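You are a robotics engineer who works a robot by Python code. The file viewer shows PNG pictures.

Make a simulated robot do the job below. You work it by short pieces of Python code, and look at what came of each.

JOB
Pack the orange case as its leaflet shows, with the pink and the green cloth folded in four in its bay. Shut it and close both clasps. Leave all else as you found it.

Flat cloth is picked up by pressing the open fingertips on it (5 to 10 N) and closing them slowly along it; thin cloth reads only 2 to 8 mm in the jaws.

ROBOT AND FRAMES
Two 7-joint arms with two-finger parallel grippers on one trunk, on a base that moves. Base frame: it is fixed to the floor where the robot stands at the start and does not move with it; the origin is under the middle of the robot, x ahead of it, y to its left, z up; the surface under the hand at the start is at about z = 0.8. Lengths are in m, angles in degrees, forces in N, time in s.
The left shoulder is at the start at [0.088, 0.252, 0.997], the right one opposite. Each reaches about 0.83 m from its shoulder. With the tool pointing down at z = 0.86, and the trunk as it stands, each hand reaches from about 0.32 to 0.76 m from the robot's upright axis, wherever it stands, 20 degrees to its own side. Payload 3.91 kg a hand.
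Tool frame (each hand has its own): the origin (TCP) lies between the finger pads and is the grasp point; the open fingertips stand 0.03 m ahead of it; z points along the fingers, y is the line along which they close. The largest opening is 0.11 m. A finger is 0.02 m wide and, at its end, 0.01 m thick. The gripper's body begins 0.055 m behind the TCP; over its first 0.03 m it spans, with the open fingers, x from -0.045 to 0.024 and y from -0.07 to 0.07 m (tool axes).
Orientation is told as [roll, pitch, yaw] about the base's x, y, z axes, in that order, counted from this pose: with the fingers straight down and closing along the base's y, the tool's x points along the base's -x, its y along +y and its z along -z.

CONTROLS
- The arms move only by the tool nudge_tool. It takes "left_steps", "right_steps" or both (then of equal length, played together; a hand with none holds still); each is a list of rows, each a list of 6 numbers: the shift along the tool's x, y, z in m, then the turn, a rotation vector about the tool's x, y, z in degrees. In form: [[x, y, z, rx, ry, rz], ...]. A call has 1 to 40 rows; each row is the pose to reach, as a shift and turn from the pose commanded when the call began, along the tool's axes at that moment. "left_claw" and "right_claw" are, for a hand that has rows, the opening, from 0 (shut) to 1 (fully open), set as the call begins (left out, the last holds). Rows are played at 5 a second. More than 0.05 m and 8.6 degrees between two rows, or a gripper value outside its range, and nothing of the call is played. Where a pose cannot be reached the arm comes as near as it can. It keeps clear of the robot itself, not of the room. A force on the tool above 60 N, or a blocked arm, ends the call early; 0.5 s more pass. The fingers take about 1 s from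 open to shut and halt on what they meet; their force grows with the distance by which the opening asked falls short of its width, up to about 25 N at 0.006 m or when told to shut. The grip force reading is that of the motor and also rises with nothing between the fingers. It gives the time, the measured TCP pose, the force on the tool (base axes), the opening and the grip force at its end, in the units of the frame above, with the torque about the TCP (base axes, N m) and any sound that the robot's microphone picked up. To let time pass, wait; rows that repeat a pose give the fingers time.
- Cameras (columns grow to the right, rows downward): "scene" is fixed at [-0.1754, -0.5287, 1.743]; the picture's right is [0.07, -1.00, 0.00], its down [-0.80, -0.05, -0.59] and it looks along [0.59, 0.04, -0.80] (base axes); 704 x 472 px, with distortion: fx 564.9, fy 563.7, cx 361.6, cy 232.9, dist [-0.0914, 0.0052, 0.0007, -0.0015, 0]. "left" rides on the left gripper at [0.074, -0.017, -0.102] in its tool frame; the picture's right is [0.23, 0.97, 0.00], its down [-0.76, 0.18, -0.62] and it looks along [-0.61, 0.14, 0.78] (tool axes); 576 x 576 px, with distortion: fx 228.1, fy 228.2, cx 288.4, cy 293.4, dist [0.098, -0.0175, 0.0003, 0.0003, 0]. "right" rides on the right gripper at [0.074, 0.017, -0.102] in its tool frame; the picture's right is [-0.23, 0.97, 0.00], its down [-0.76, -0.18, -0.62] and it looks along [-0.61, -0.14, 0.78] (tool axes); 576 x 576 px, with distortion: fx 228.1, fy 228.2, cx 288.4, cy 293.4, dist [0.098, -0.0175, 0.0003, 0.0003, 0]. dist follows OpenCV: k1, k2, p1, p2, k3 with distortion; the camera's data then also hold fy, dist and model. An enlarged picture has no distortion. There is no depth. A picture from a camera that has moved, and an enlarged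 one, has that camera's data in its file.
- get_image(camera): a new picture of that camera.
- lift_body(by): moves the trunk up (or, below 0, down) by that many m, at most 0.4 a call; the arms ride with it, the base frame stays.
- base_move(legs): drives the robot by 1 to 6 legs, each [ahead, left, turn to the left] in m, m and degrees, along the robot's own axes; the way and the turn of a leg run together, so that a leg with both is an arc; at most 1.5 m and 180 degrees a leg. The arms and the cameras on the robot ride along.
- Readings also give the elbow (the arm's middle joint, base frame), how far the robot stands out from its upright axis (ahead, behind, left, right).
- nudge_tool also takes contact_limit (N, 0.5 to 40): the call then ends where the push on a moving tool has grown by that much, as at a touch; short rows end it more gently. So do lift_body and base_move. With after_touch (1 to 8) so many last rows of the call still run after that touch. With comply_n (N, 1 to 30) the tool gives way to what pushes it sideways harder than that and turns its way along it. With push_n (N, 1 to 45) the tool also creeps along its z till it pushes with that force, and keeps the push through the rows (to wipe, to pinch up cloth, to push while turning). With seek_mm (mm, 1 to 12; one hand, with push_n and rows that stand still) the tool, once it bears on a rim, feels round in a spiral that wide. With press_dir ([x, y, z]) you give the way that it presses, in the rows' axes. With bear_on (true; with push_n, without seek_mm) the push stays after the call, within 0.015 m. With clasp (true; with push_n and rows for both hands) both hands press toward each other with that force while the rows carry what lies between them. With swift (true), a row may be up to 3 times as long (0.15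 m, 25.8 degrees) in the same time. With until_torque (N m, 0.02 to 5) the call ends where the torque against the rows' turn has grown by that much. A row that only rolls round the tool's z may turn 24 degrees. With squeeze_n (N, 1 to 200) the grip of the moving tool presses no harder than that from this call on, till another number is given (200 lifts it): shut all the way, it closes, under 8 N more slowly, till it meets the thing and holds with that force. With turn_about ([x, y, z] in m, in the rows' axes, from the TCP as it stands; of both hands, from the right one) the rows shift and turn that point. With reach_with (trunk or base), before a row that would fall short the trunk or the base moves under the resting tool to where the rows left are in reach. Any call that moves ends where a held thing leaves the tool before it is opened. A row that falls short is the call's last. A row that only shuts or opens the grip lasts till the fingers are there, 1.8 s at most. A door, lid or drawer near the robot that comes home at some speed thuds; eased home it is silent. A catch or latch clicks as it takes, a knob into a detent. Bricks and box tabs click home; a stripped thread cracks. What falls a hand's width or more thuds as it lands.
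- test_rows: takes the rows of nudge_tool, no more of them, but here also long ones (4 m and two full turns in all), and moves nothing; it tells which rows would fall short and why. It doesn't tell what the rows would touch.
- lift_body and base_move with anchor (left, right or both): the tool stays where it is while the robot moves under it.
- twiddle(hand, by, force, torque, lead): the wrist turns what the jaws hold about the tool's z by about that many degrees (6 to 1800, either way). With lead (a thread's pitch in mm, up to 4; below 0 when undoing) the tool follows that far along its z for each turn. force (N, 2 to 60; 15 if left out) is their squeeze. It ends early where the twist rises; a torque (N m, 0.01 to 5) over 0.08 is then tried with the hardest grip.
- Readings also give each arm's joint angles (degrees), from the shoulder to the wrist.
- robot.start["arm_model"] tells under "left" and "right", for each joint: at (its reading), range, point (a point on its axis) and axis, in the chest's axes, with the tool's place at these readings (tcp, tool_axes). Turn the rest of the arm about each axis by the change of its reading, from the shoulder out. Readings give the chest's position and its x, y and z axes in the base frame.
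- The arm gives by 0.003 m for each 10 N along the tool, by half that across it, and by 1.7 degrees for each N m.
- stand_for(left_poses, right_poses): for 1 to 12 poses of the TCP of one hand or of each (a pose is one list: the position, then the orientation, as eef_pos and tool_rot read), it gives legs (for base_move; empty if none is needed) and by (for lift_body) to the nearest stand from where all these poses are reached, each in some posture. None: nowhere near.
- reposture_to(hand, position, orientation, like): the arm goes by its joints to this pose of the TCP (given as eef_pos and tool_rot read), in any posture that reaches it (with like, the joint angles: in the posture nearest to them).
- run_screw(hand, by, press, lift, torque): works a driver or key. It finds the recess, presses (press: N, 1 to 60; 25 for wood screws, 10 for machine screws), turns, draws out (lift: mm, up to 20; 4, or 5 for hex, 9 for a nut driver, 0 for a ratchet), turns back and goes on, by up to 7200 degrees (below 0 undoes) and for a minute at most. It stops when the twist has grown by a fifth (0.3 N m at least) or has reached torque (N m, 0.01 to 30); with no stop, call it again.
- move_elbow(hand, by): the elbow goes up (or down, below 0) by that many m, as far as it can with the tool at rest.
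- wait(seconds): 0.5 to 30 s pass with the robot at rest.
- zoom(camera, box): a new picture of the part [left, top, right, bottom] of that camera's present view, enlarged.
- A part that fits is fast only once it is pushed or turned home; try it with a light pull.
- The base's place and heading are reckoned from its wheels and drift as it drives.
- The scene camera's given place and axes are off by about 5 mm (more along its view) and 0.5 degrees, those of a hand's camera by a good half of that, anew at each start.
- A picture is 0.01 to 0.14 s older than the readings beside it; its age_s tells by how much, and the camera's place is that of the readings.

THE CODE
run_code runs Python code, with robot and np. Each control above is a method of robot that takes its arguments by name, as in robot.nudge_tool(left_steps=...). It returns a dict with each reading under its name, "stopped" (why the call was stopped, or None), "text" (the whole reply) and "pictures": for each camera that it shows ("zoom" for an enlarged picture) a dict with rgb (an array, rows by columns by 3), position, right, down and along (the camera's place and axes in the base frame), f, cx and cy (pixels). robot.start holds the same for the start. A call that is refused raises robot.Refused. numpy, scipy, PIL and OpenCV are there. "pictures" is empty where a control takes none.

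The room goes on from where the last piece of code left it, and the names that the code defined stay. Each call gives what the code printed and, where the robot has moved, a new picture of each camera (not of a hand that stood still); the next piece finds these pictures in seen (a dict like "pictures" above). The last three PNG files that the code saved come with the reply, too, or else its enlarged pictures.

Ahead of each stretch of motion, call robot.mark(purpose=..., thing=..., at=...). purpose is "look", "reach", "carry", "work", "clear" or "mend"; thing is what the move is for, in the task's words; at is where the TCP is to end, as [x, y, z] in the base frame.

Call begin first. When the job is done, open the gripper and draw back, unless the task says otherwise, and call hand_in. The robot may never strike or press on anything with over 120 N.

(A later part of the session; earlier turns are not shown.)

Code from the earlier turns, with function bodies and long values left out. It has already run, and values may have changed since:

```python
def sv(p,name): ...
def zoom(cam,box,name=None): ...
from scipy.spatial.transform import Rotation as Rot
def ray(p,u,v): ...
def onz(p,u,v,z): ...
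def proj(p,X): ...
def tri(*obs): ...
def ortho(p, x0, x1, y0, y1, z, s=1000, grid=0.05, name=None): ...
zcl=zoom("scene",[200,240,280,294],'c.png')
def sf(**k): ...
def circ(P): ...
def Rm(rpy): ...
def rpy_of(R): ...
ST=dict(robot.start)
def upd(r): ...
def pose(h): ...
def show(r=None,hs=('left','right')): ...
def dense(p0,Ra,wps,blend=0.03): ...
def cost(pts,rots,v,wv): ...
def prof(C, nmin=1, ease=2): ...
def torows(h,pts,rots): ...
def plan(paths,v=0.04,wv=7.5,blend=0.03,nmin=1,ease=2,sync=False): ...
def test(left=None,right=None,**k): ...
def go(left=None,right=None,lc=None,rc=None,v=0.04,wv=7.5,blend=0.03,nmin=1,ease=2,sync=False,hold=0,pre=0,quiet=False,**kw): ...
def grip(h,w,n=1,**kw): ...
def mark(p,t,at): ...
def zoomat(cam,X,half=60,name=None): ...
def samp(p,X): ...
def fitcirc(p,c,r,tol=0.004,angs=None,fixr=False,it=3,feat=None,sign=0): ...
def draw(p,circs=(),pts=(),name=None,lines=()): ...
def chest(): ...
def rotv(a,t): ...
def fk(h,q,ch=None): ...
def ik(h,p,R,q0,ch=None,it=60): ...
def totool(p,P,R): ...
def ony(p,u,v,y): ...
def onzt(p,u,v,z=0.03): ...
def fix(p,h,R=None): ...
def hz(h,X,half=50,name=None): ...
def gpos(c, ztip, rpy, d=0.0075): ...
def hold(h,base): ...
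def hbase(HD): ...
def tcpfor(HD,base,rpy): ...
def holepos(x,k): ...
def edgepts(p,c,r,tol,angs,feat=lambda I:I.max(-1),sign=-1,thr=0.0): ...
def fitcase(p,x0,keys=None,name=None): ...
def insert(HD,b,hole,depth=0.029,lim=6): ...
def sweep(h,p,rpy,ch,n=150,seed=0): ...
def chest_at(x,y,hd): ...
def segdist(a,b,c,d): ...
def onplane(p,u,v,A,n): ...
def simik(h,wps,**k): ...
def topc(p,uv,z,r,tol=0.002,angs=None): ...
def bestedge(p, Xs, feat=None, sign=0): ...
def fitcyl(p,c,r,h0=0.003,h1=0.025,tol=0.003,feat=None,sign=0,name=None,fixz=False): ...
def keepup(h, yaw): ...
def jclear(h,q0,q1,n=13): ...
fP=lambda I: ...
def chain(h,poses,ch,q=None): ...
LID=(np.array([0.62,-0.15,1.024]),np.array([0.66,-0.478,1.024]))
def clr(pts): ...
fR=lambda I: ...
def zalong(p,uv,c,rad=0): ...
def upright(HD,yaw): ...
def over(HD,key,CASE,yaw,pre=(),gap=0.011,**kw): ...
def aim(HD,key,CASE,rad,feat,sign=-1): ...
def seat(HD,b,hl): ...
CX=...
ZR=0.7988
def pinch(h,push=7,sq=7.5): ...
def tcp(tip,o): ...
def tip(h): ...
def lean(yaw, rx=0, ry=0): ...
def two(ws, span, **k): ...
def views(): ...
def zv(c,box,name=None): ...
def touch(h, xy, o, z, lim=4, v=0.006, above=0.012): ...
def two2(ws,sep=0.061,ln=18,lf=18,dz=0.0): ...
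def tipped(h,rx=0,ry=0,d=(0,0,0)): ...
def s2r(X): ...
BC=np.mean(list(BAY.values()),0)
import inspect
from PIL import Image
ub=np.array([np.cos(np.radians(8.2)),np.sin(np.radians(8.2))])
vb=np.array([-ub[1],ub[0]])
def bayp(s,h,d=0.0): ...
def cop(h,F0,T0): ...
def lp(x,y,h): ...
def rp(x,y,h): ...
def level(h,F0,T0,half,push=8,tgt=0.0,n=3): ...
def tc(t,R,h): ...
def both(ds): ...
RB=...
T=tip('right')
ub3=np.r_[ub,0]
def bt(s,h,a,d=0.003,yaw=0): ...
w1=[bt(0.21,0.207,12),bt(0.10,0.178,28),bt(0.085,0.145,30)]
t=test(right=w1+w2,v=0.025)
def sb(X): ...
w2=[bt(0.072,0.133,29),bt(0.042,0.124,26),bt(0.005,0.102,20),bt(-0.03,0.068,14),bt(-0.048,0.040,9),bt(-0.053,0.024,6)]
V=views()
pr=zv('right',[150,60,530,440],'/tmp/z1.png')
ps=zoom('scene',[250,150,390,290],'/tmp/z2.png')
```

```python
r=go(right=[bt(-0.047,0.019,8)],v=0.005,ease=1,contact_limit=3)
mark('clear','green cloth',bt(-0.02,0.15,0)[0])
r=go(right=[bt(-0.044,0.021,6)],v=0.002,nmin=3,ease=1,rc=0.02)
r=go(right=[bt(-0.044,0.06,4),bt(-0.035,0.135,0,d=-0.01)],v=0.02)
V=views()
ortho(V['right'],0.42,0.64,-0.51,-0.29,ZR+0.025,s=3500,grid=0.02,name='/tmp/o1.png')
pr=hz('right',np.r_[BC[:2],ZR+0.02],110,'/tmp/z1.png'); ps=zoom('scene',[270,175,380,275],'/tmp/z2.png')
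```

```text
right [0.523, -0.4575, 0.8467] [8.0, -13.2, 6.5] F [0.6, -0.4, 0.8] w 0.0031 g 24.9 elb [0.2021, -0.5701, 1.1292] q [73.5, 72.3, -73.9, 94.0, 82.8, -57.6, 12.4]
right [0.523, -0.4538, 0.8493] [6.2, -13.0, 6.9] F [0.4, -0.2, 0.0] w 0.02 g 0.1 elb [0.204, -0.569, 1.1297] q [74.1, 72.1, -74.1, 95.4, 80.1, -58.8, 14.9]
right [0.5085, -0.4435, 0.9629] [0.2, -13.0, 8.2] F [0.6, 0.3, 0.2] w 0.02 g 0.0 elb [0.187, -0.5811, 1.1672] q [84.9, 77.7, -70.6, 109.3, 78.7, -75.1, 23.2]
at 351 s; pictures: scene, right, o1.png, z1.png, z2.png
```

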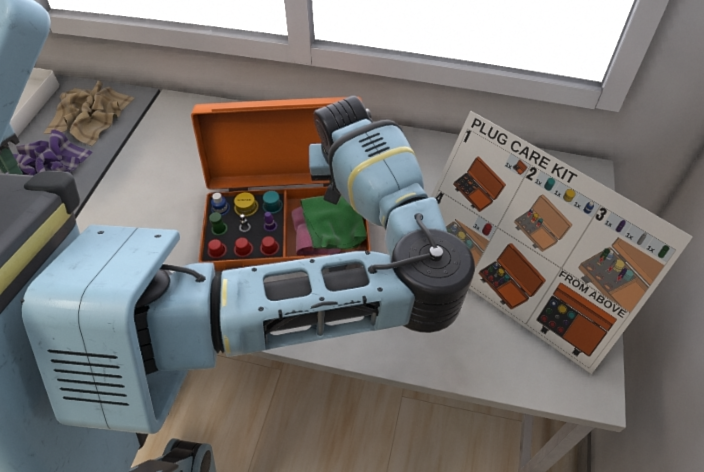

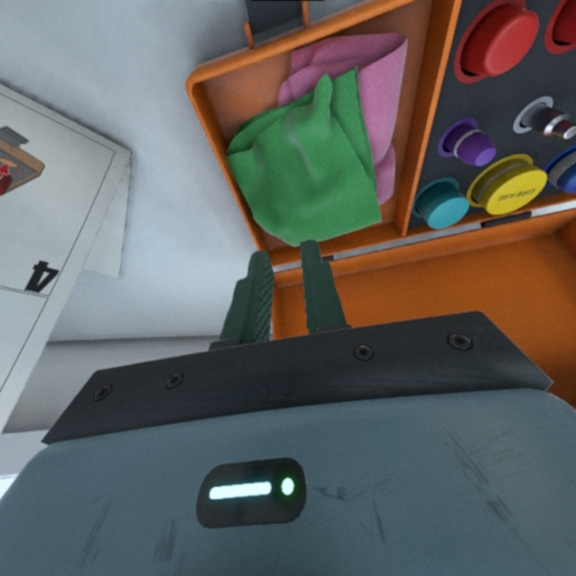

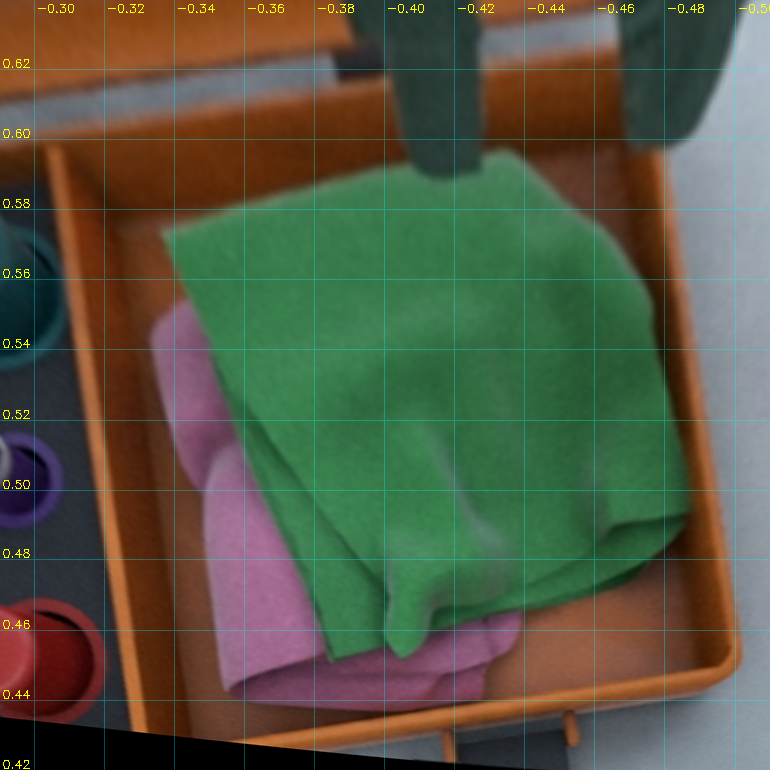

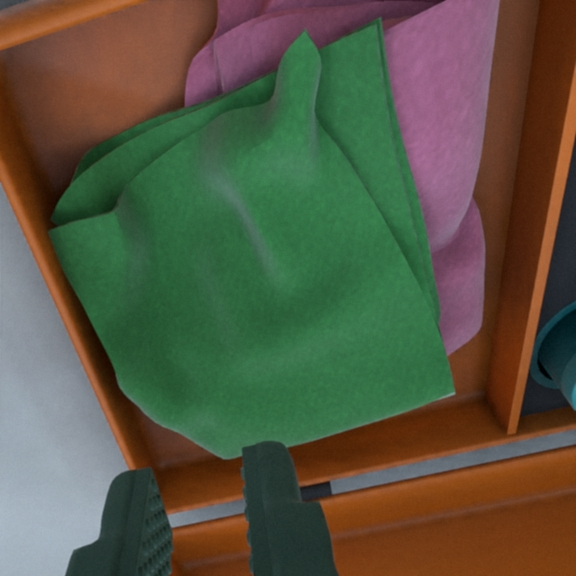

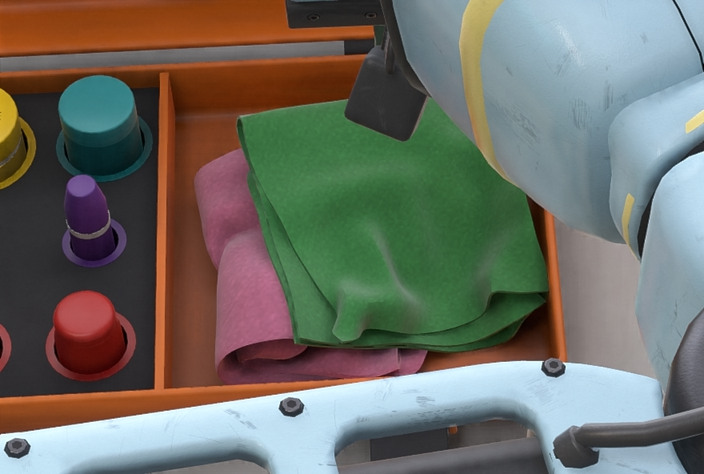

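```python
pr=hz('right',np.r_[0.51,-0.48,ZR+0.028],45,'/tmp/z1.png'); ps=zoom('scene',[335,205,385,255],'/tmp/z2.png')
pq=zoom('scene',[520,265,630,365],'/tmp/z3.png')
```

```text
at 351 s; pictures: z1.png, z2.png, z3.png
```

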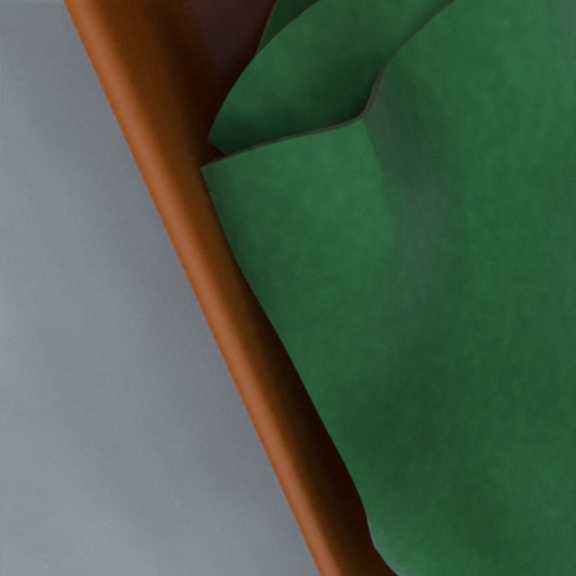

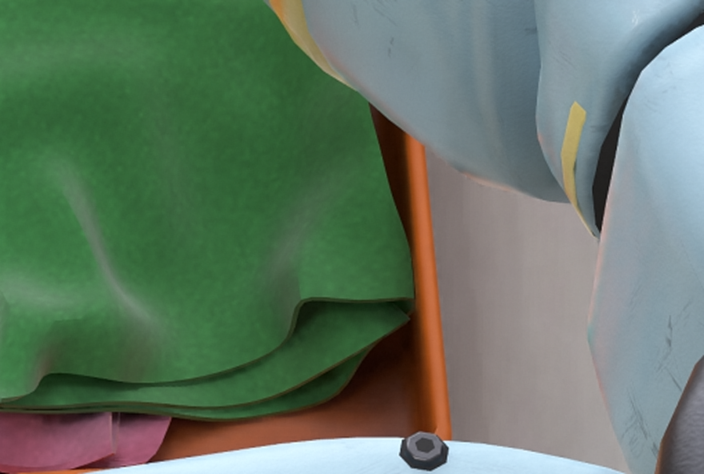

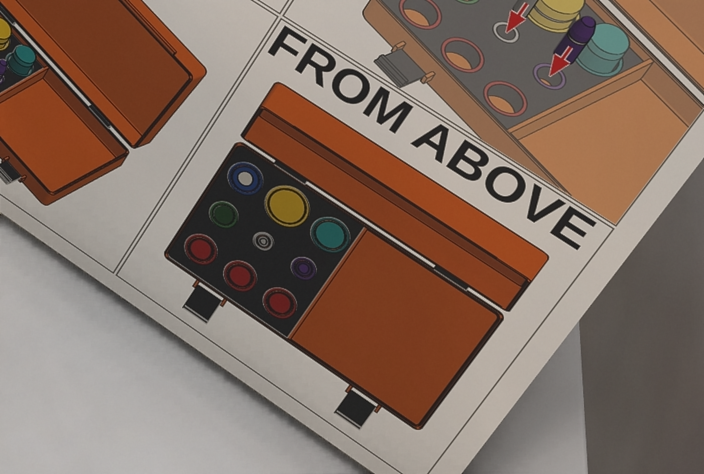

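```python
ps=zoom('scene',[185,85,275,145],'/tmp/z1.png')
pr=zv('right',[440,170,576,330],'/tmp/z2.png')
pr2=zv('right',[225,0,335,110],'/tmp/z3.png')
import glob,os
print(sorted(glob.glob('/tmp/*.png'))[:80]); print(os.getcwd()); print(len(glob.glob('*.png')))
```

```text
['/tmp/o1.png', '/tmp/o2.png', '/tmp/v_left.png', '/tmp/v_right.png', '/tmp/v_scene.png', '/tmp/z0.png', '/tmp/z1.png', '/tmp/z2.png', '/tmp/z3.png']
/workdir/runs/start0
3
at 351 s; pictures: z1.png, z2.png, z3.png
```

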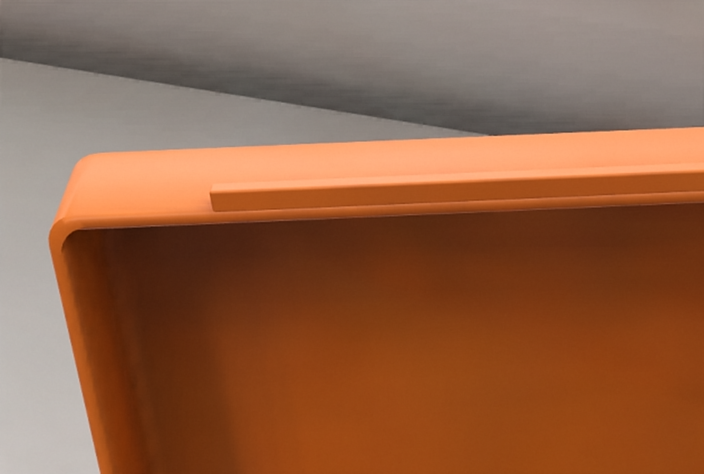

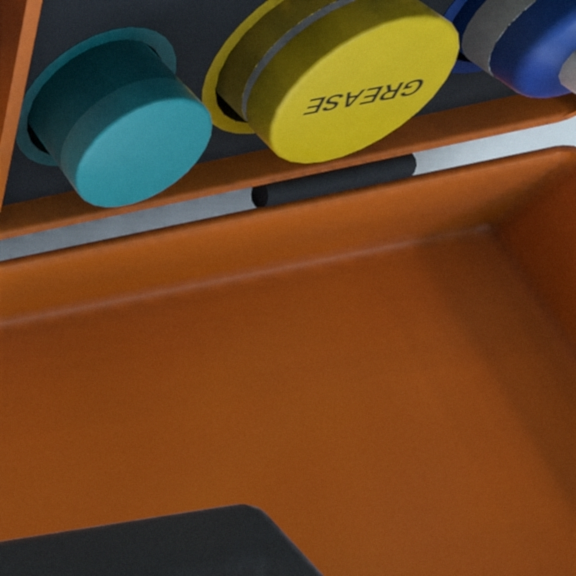

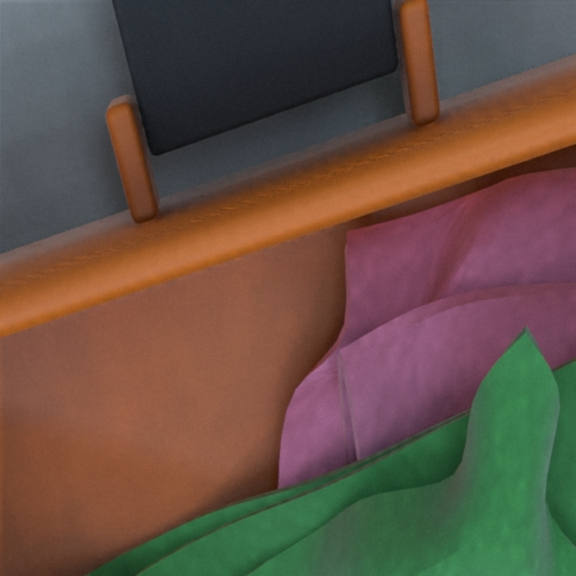

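```python
ps3=zoom('scene',[195,165,285,225],'/tmp/z1.png')
V=views()
print('case',fitcase(V['right'],CX))
# scene rays -> (d,h) lines in the case's frame
def dh(p,u,v,h=None,d=None,s=None):
    o,r=ray(p,u,v); O=np.array([(o[:2]-BC[:2])@vb,(o[:2]-BC[:2])@ub,o[2]-ZR]); D=np.array([r[:2]@vb,r[:2]@ub,r[2]])
    k=(h-O[2])/D[2] if h is not None else ((d-O[1])/D[1] if d is not None else (s-O[0])/D[0])
    return (O+k*D).round(4)
print('scene cam',sb(ps['position']))
for nm,uv in dict(rim_in=(350,219),rim_out=(350,207),lip_front_top=(350,187),lip_back_top=(350,180),back=(350,141)).items():
    print(nm,[dh(ps,*uv,h=h) for h in(0.215,0.225)])
print('hinge r',[dh(pr,262,197,h=h) for h in(0.028,0.034)],[dh(pr,414,165,h=h) for h in(0.028,0.034)])
```

```text
case [ 0.4966 -0.2402  0.8197  1.0173] n 151 inl 0.86
case [ 0.4966 -0.2402  0.8197  1.0173]
scene cam [-0.022 -0.706  0.944]
rim_in [array([0.1688, 0.1393, 0.215 ]), array([0.1661, 0.1277, 0.225 ])]
rim_out [array([0.169 , 0.1438, 0.215 ]), array([0.1664, 0.1321, 0.225 ])]
lip_front_top [array([0.1695, 0.1513, 0.215 ]), array([0.1669, 0.1396, 0.225 ])]
lip_back_top [array([0.1697, 0.154 , 0.215 ]), array([0.167 , 0.1422, 0.225 ])]
back [array([0.1706, 0.1689, 0.215 ]), array([0.168 , 0.1569, 0.225 ])]
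hinge r [array([0.1707, 0.0989, 0.028 ]), array([0.1655, 0.0931, 0.034 ])] [array([0.2131, 0.0983, 0.028 ]), array([0.2068, 0.0926, 0.034 ])]
at 351 s; pictures: z1.png
```

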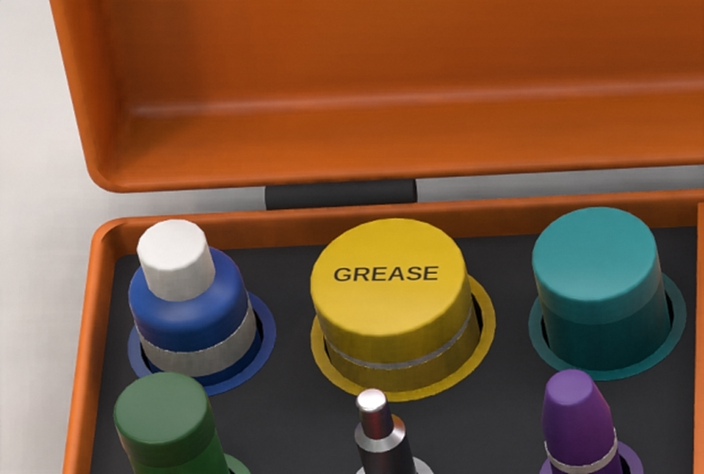

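```python
HG=np.array([0.095,0.031]); LE=0.190; vb3=np.r_[vb,0]
def c3(s,d,h): return np.r_[np.array(BC[:2])+s*vb+d*ub,ZR+h]
def RH(th,yaw=98.2): return Rot.from_rotvec(-np.radians(th)*vb3).as_matrix()@Rm([0,0,yaw])
def cage(al,th,ins,g,s=0.075,off=0.0):
    a,t=np.radians([al,th]); E=HG+LE*np.array([-np.cos(a),np.sin(a)]); f=np.array([np.sin(t),-np.cos(t)]); c=np.array([np.cos(t),np.sin(t)])
    M=E+ins*f+(g/2-off)*c-0.03*f
    return (c3(s,*M),RH(th))
print(RH(50)[:,2],ub)
app=[(c3(0.01,0.02,0.255),Rm(lean(45,ry=-8))),(c3(0.07,0.135,0.285),RH(0,92)),cage(104,0,-0.012,0.066,off=0.014)]
dn=[cage(104,0,0.027,0.066,off=0.014)]
arc=[cage(a,t,i,0.052,off=o) for a,t,i,o in((100,2,0.026,0.008),(90,7,0.024,0.008),(80,14,0.022,0.006),(65,27,0.02,0.004),(50,39,0.018,0.002),(35,47,0.016,0),(20,50,0.014,0),(10,50,0.011,0),(3,50,0.006,0))]
t=test(right=app+dn+arc,v=0.045,wv=8)
q=np.array(ST['right_joint angles'])
for P,R in app+dn+arc:
    q,e,pts=ik('right',P,R,q); print(P.round(3),q.round(0),round(e,4),'elb',pts[3].round(2),'wr',pts[5].round(2),'lid',round(segdist(pts[3],pts[5],*LID),3))
```

```text
[ 0.7582  0.1093 -0.6428] [0.9898 0.1426]
23 rows: every row is in reach
[ 0.538 -0.394  1.054] [ 97.  66. -67. 105.  83. -96.  -8.] 0.0001 elb [ 0.26 -0.55  1.18] wr [ 0.51 -0.39  1.24] lid 0.257
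[ 0.644 -0.318  1.084] [ 107.   38.  -71.   71.   82. -105.  -61.] 0.0 elb [ 0.37 -0.45  1.2 ] wr [ 0.64 -0.32  1.27] lid 0.24
[ 0.668 -0.31   1.056] [ 106.   34.  -73.   63.   80. -102.  -70.] 0.0 elb [ 0.39 -0.42  1.19] wr [ 0.67 -0.31  1.25] lid 0.213
[ 0.668 -0.31   1.017] [102.  34. -74.  64.  79. -98. -70.] 0.0 elb [ 0.38 -0.43  1.17] wr [ 0.67 -0.31  1.21] lid 0.178
[ 0.654 -0.312  1.022] [102.  38. -73.  71.  79. -97. -67.] 0.0 elb [ 0.37 -0.45  1.17] wr [ 0.65 -0.31  1.21] lid 0.184
[ 0.62  -0.316  1.028] [ 99.  47. -71.  87.  79. -95. -60.] 0.0 elb [ 0.34 -0.48  1.16] wr [ 0.6  -0.32  1.22] lid 0.197
[ 0.588 -0.321  1.03 ] [ 97.  55. -70. 101.  76. -89. -55.] 0.0001 elb [ 0.31 -0.52  1.16] wr [ 0.54 -0.33  1.21] lid 0.214
[ 0.539 -0.328  1.021] [ 90.  68. -69. 121.  67. -77. -46.] 0.0 elb [ 0.24 -0.56  1.16] wr [ 0.45 -0.34  1.19] lid 0.251
[ 0.493 -0.335  1.   ] [ 81.  80. -71. 135.  49. -62. -35.] 0.0 elb [ 0.17 -0.58  1.17] wr [ 0.37 -0.35  1.15] lid 0.295
[ 0.457 -0.34   0.967] [ 72.  87. -76. 142.  25. -51. -20.] 0.0 elb [ 0.13 -0.59  1.18] wr [ 0.32 -0.36  1.1 ] lid 0.332
[ 0.431 -0.344  0.925] [ 64.  89. -83. 142.   3. -47.  -7.] 0.0 elb [ 0.12 -0.59  1.17] wr [ 0.29 -0.36  1.05] lid 0.357
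[ 0.42  -0.345  0.895] [ 61.  87. -86. 140.  -6. -47.  -2.] 0.0 elb [ 0.13 -0.59  1.16] wr [ 0.28 -0.37  1.02] lid 0.368
[ 0.414 -0.346  0.875] [ 58.  86. -88. 138. -12. -46.   2.] 0.0 elb [ 0.13 -0.59  1.16] wr [ 0.27 -0.37  1.  ] lid 0.375
at 351 s; pictures: scene
```

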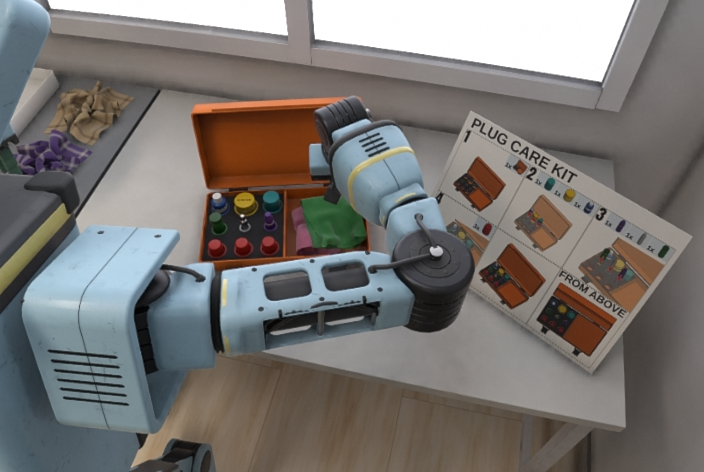

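```python
mark('reach','lid of the orange case',dn[0][0])
r=go(right=app,v=0.04,rc=0.068,blend=0.025)
V=views()
def lidlines(al,s0=-0.083,s1=0.249):
    a=np.radians(al); l=np.array([-np.cos(a),np.sin(a)]); n=np.array([np.sin(a),np.cos(a)])
    P=[HG+0.184*l,HG+0.184*l+0.039*n,HG+0.190*l+0.002*n]
    return [(c3(s0,*p),c3(s1,*p)) for p in P]
pr=zv('right',[130,60,450,380]); draw(pr,lines=lidlines(104),name='/tmp/z1.png')
```

```text
right [0.6672, -0.3092, 1.0554] [0.3, 0.2, 98.2] F [0.6, 0.1, 0.1] w 0.0684 g 0.1 elb [0.387, -0.423, 1.192] q [106.4, 33.8, -74.6, 62.9, 81.2, -101.2, -70.4]
at 355 s; pictures: scene, right, z1.png
```

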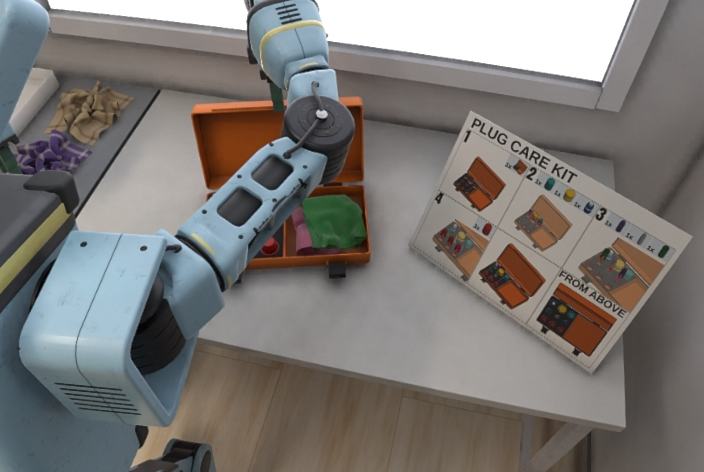

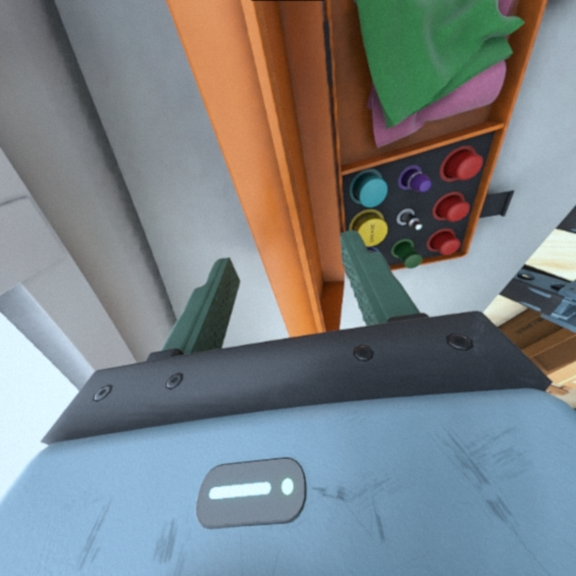

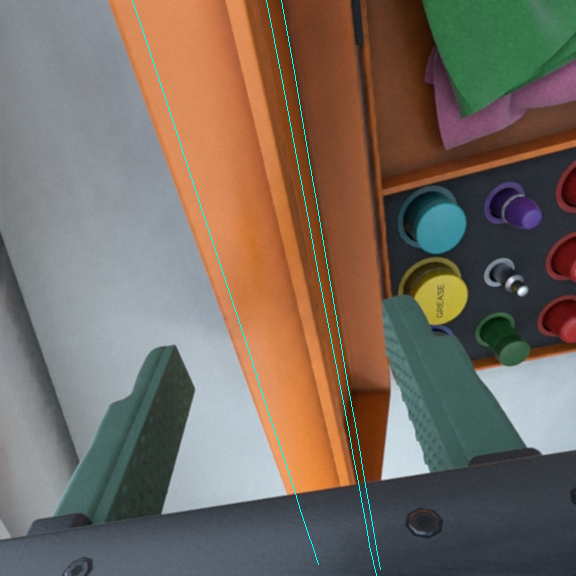

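```python
LE=0.184
r=go(right=[cage(104,0,0.024,0.068,off=0.013)],v=0.015,contact_limit=4)
F0=np.array(ST['right_ft_force'])
mark('work','lid of the orange case',cage(2,50,0.004,0.06)[0])
arc=[cage(a,t,i,0.056,off=o) for a,t,i,o in((100,2,0.026,0.009),(90,7,0.025,0.009),(76,16,0.022,0.005))]
r=go(right=arc,v=0.012,wv=4,rc=0.056,contact_limit=6)
V=views()
pr=zv('right',[130,60,450,380]); draw(pr,lines=lidlines(76),name='/tmp/z1.png')
```

```text
right [0.6681, -0.309, 1.0132] [-0.2, 0.2, 98.2] F [0.7, -0.1, 0.6] w 0.0684 g 0.0 elb [0.384, -0.4258, 1.1699] q [102.2, 34.3, -74.7, 64.0, 79.4, -97.0, -70.2]
right [0.5789, -0.3222, 1.0227] [-15.9, 0.1, 98.3] F [0.9, 0.1, 0.3] w 0.0564 g 0.0 elb [0.2939, -0.5272, 1.1611] q [96.4, 57.4, -71.6, 104.9, 75.2, -86.1, -52.9]
at 361 s; pictures: scene, right, z1.png
```

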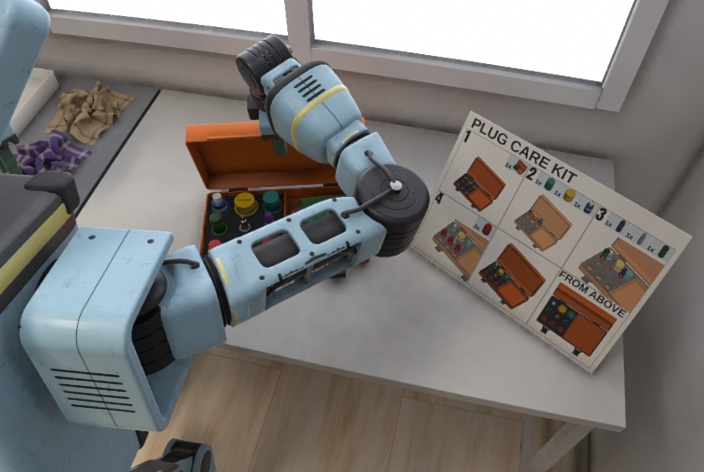

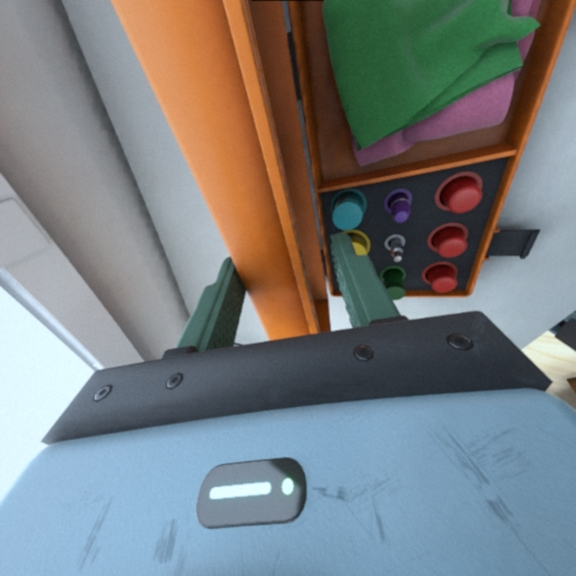

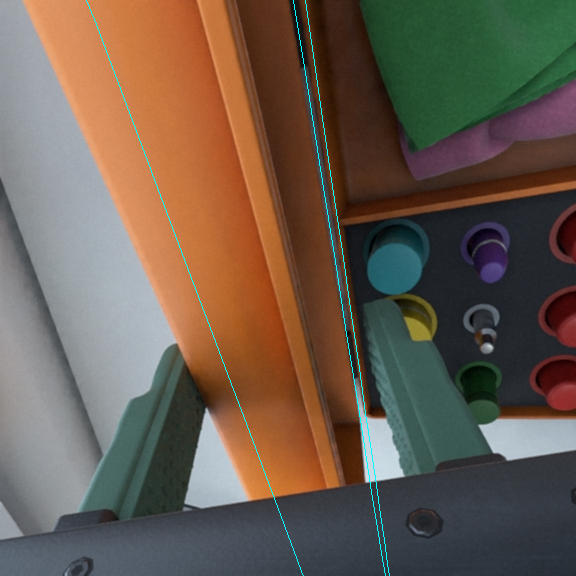

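```python
arc=[cage(a,t,i,0.056,off=o) for a,t,i,o in((65,26,0.021,0.003),(50,39,0.019,0.001),(35,47,0.017,0),(22,50,0.015,0))]
r=go(right=arc,v=0.014,wv=4)
V=views()
pr=zv('right',[130,60,450,380]); draw(pr,lines=lidlines(22),name='/tmp/z1.png')
```

```text
right [0.4409, -0.342, 0.9302] [-49.9, -0.2, 98.1] F [-0.9, 0.6, -0.1] w 0.0567 g 0.5 elb [0.1281, -0.593, 1.171] q [65.3, 87.5, -81.3, 141.3, 6.4, -47.5, -9.3]
at 364 s; pictures: scene, right, z1.png
```

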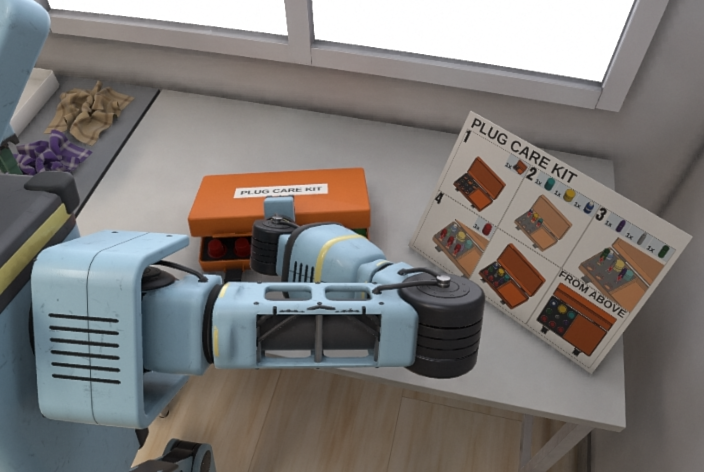

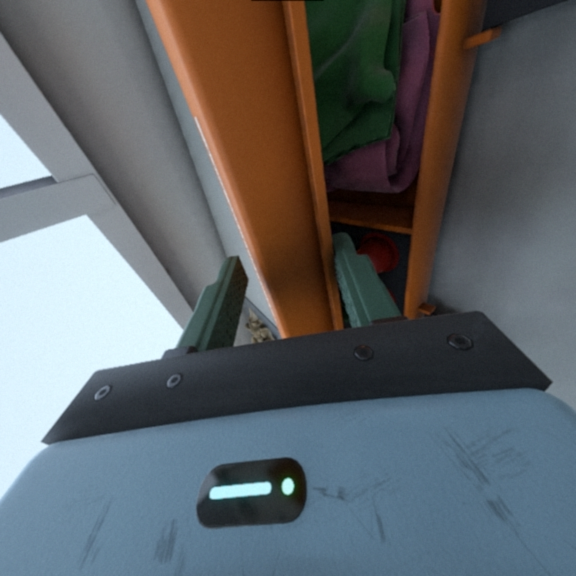

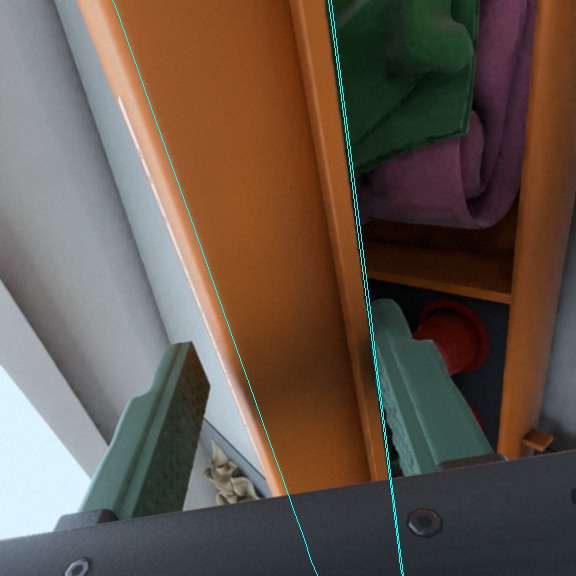

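```python
arc=[cage(a,t,i,0.07) for a,t,i in((18,50,0.014),(11,50,0.011),(5.5,50,0.008))]
r=go(right=arc,v=0.009,wv=4,rc=0.07,contact_limit=5)
V=views()
pr=zv('right',[230,130,430,330]); draw(pr,lines=lidlines(5.5)+[(c3(-0.083,-0.089,0.031),c3(0.249,-0.089,0.031))],name='/tmp/z1.png')
```

```text
right [0.4275, -0.3436, 0.8881] [-49.9, -0.3, 98.1] F [-0.1, 0.2, -0.6] w 0.0697 g 0.4 elb [0.1329, -0.591, 1.1571] q [59.5, 85.3, -84.5, 138.0, -5.9, -46.4, -2.0]
at 367 s; pictures: scene, right, z1.png
```

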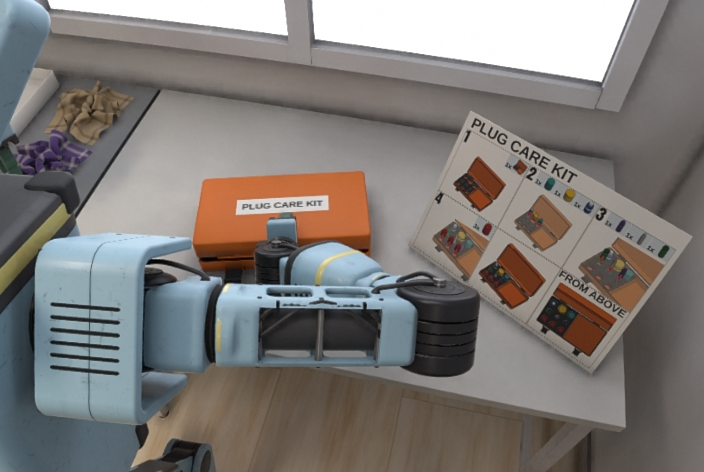

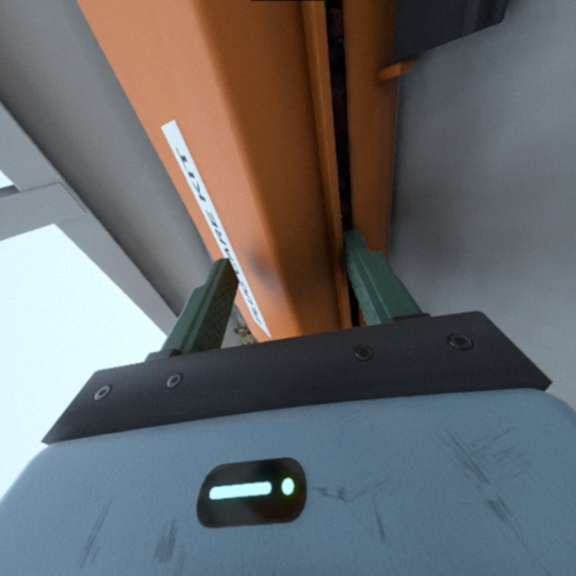

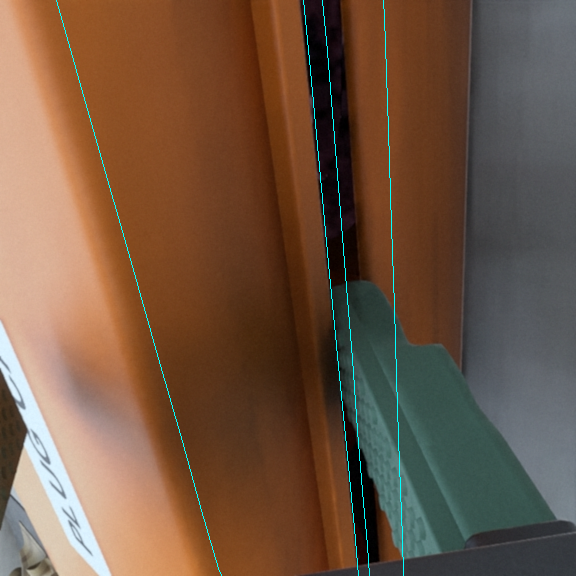

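```python
P,R=pose('right')
w=[(P-0.007*ub3+[0,0,-0.002],R),(P-0.013*ub3+[0,0,-0.008],R),(P-0.022*ub3+[0,0,-0.010],R)]
r=go(right=w,v=0.003,blend=0.003,ease=1,contact_limit=4)
print(r['text'][-400:])
V=views()
pr=zv('right',[230,0,560,330],'/tmp/z1.png')
ps=zoom('scene',[180,160,390,300],'/tmp/z2.png')
```

```text
right [0.4061, -0.347, 0.8783] [-49.9, -0.3, 98.1] F [0.5, 0.4, 0.7] w 0.0697 g 0.0 elb [0.124, -0.5921, 1.162] q [56.3, 87.0, -86.2, 139.2, -12.7, -46.3, 2.5]
3, 87.0, -86.2, 139.2, -12.7, -46.3, 2.5]
right_elbow: [0.124, -0.5921, 1.162]
right joints allow a turn about the tool's z of: [170.0, -170.0]
trunk travel left (down, up): [-0.456, 0.059]
robot x, y, heading: [0.0498, -0.008, -0.2]
stands out: [0.55, 0.28, 0.53, 0.65]
chest position: [0.0765, -0.0091, 1.2054]
chest axes: [[0.9414, -0.0025, -0.3373], [0.0027, 1.0, 0.0], [0.3373, -0.0009, 0.9414]]
at 369 s; pictures: scene, right, z1.png, z2.png
```

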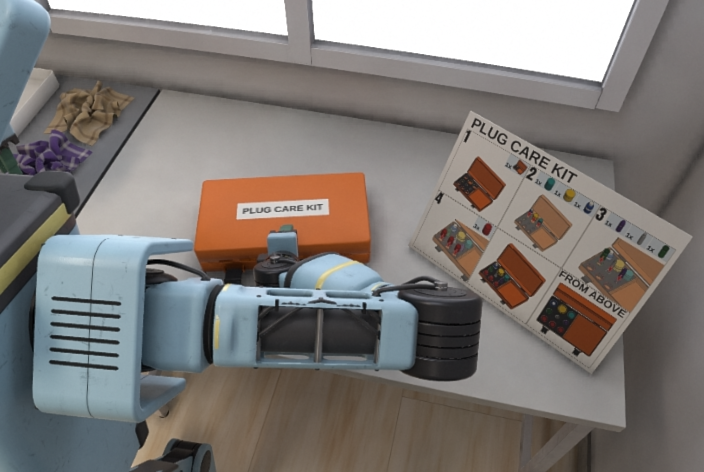

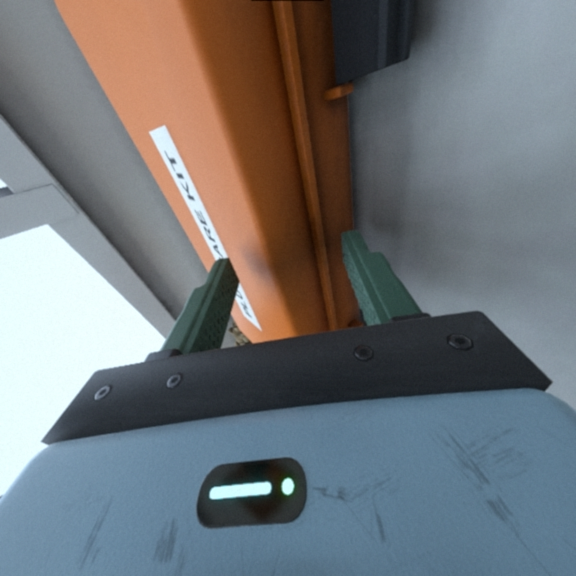

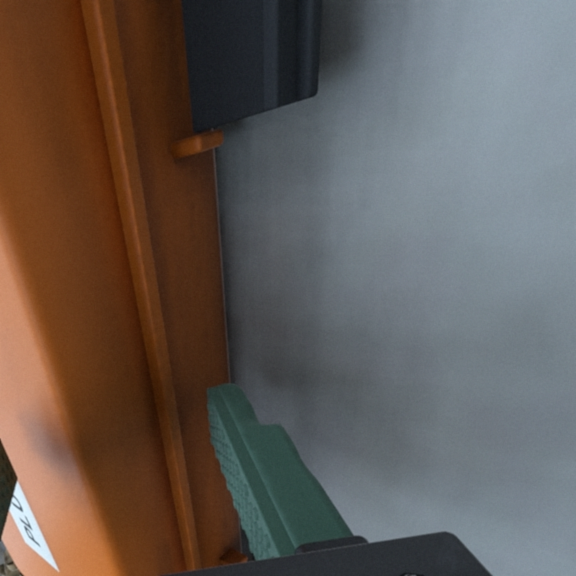

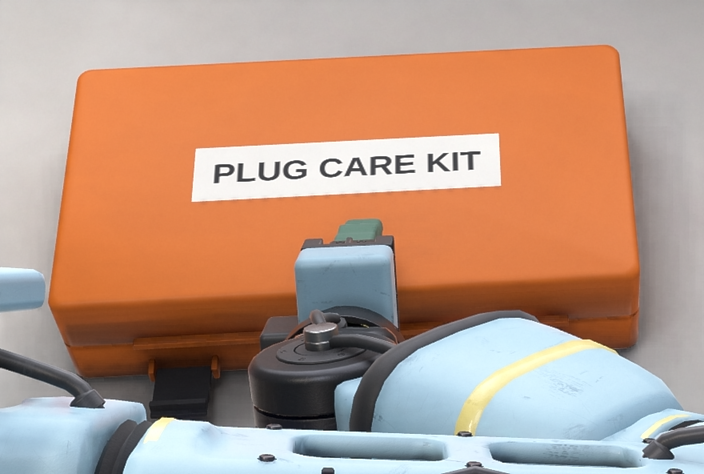

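```python
pr=zv('right',[310,0,430,120],'/tmp/z1.png')
ps=zoom('scene',[212,250,260,292],'/tmp/z2.png')
print('cam',sb(pr['position']))
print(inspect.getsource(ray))
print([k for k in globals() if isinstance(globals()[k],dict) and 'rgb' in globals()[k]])
print({k:(sb(v['position']),v['rgb'].shape) for k,v in robot.start['pictures'].items()})
```

```text
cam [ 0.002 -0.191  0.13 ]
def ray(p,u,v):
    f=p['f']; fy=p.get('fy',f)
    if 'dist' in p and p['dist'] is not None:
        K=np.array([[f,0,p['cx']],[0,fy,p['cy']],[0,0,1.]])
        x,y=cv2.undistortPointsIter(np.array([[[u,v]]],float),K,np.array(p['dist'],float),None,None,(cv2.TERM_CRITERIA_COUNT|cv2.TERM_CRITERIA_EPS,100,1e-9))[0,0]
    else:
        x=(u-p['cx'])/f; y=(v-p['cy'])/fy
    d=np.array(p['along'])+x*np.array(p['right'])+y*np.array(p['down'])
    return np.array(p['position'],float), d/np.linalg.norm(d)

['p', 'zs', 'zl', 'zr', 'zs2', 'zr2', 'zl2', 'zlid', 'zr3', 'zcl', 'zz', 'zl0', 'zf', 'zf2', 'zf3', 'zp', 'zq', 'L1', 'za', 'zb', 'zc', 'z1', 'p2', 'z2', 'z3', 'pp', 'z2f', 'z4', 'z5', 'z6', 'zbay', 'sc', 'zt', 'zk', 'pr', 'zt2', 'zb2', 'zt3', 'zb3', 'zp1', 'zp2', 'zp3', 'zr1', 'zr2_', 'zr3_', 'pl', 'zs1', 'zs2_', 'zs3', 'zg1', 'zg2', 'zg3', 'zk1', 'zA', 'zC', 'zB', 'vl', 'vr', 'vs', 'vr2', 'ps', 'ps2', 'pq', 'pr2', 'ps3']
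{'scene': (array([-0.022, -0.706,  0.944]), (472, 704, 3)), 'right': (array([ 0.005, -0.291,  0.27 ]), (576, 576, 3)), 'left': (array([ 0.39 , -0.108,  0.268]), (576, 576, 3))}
at 369 s; pictures: z1.png, z2.png
```

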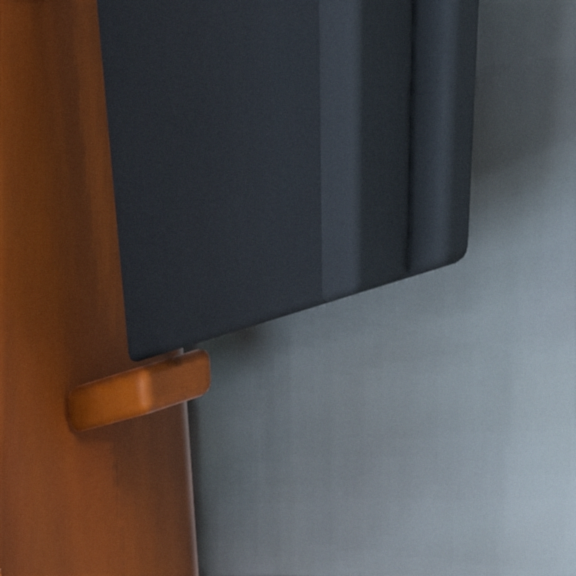

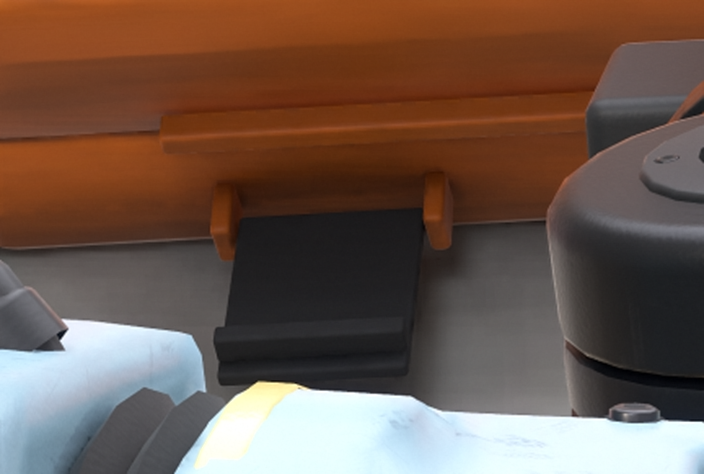

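```python
Image.fromarray(zcl['rgb']).save('/tmp/z3.png'); print('zcl',sb(zcl['position']))
# right clasp: picture from above (pr2, hand over the bay) and the present one
print('pr2',sb(pr2['position']))
print('flap root left corner',sb(tri((pr2,396,72),(pr,132,358))[0]),tri((pr2,396,72),(pr,132,358))[1])
print('ear top outer',sb(tri((pr2,412,0),(pr,145,390))[0]))
print('ear top root',sb(tri((pr2,426,122),(pr,72,412))[0]))
for h in(0.008,0.012,0.016,0.02,0.024): print(h,'root',dh(pr,132,358,h=h),'tip',dh(pr,466,258,h=h),'hook',dh(pr,325,302,h=h),dh(pr,358,292,h=h),'| scene L',dh(ps,240,218,h=h+0.008),dh(ps,220,376,h=h+0.008),dh(ps,408,367,h=h+0.008))
print('lip',[dh(V['right'],300,100,d=d) for d in(-0.094,-0.097)])
```

```text
zcl [-0.022 -0.706  0.944]
pr2 [-0.017 -0.11   0.245]
flap root left corner [ 0.001 -0.093  0.016] [0.0012, 0.0012]
ear top outer [ 0.004 -0.098  0.021]
ear top root [ 0.004 -0.088  0.02 ]
0.008 root [ 0.0022 -0.0856  0.008 ] tip [ 0.0023 -0.1216  0.008 ] hook [ 0.0024 -0.1084  0.008 ] [ 0.0024 -0.1117  0.008 ] | scene L [ 0.1974 -0.0903  0.016 ] [ 0.1987 -0.1224  0.016 ] [ 0.1667 -0.1231  0.016 ]
0.012 root [ 0.0022 -0.0891  0.012 ] tip [ 0.0023 -0.1239  0.012 ] hook [ 0.0024 -0.1111  0.012 ] [ 0.0024 -0.1143  0.012 ] | scene L [ 0.1965 -0.0929  0.02  ] [ 0.1978 -0.1249  0.02  ] [ 0.1659 -0.1256  0.02  ]
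0.016 root [ 0.0022 -0.0926  0.016 ] tip [ 0.0023 -0.1262  0.016 ] hook [ 0.0024 -0.1139  0.016 ] [ 0.0024 -0.117   0.016 ] | scene L [ 0.1956 -0.0956  0.024 ] [ 0.1968 -0.1274  0.024 ] [ 0.165  -0.1281  0.024 ]
0.02 root [ 0.0022 -0.0961  0.02  ] tip [ 0.0023 -0.1285  0.02  ] hook [ 0.0024 -0.1166  0.02  ] [ 0.0024 -0.1196  0.02  ] | scene L [ 0.1946 -0.0982  0.028 ] [ 0.1959 -0.1299  0.028 ] [ 0.1642 -0.1306  0.028 ]
0.024 root [ 0.0022 -0.0996  0.024 ] tip [ 0.0023 -0.1308  0.024 ] hook [ 0.0024 -0.1193  0.024 ] [ 0.0024 -0.1222  0.024 ] | scene L [ 0.1937 -0.1009  0.032 ] [ 0.1949 -0.1325  0.032 ] [ 0.1634 -0.1331  0.032 ]
lip [array([ 0.0031, -0.094 ,  0.0411]), array([ 0.0031, -0.097 ,  0.0438])]
at 369 s; pictures: z3.png
```

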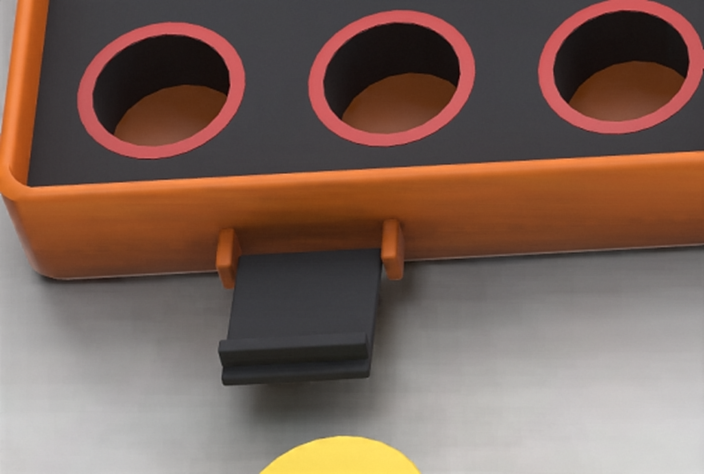

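```python
def low(s,d,h,g,th=50):
    # pose that puts the lower finger's pad-side tip edge at (s,d,h)
    t=np.radians(th); f=np.array([np.sin(t),-np.cos(t)]); c=np.array([np.cos(t),np.sin(t)])
    return (c3(s,*(np.array([d,h])+g/2*c-0.03*f)),RH(th))
sR,sL=-0.0145,0.185; G=0.105
PV=np.array([-0.096,0.015])
def sweep(s,phis,g=G,r=0.025,th=50): return [low(s,PV[0]-r*np.cos(np.radians(p))-0.003*np.sin(np.radians(p)),PV[1]+r*np.sin(np.radians(p))-0.003*np.cos(np.radians(p)),g,th) for p in phis]
w1=[low(0.045,-0.134,0.032,G),low(sR,-0.139,0.022,G),low(sR,-0.137,0.0125,G)]
t=test(right=w1+sweep(sR,(-3,20,45,70,90))+[low(0.05,-0.137,0.04,G),low(sL,-0.137,0.012,G)]+sweep(sL,(-3,45,90)))
if 'fall short' not in t['text']:
    mark('reach','right clasp',w1[-1][0])
    r=go(right=w1,v=0.02,blend=0.01,rc=G)
    V=views()
    pr=zv('right',[290,130,450,290],'/tmp/z1.png')
```

```text
13 rows: right hand would fall short: row 9, 10, 11, 12, 13 (row 9: joint 4 at its end (1 is at the shoulder); short by 0.038 m and 0.0 degrees; the last pose is in reach with the trunk moved by 0.05 m; with reach_with the robot looks for a place from which the rows are in reach)
at 369 s; pictures: scene
```

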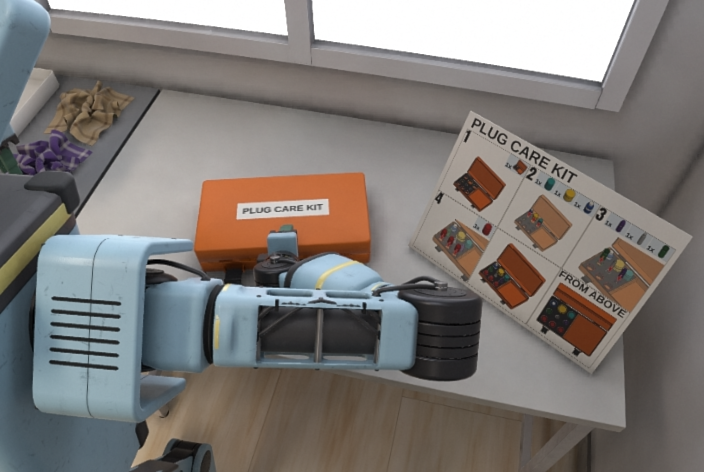

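```python
t=test(right=w1+sweep(sR,(-3,20,45,70,90)))
if 'fall short' not in t['text']:
    mark('reach','right clasp',w1[-1][0])
    r=go(right=w1,v=0.02,blend=0.01,rc=G)
    V=views()
    pr=zv('right',[290,130,450,290],'/tmp/z1.png')
    fl=[(c3(sR-0.016,-0.126,0.015),c3(sR+0.016,-0.126,0.015)),(c3(sR-0.016,-0.093,0.016),c3(sR-0.016,-0.126,0.015)),(c3(sR+0.016,-0.093,0.016),c3(sR+0.016,-0.126,0.015))]
    draw(pr,lines=fl,name='/tmp/z1.png')
```

```text
6 rows: every row is in reach
right [0.3973, -0.4388, 0.8707] [-50.3, 0.1, 98.1] F [0.2, 0.2, 0.3] w 0.1045 g 0.1 elb [0.082, -0.5951, 1.21] q [60.8, 98.0, -93.4, 129.7, -26.6, -27.8, 16.7]
at 371 s; pictures: scene, right, z1.png
```

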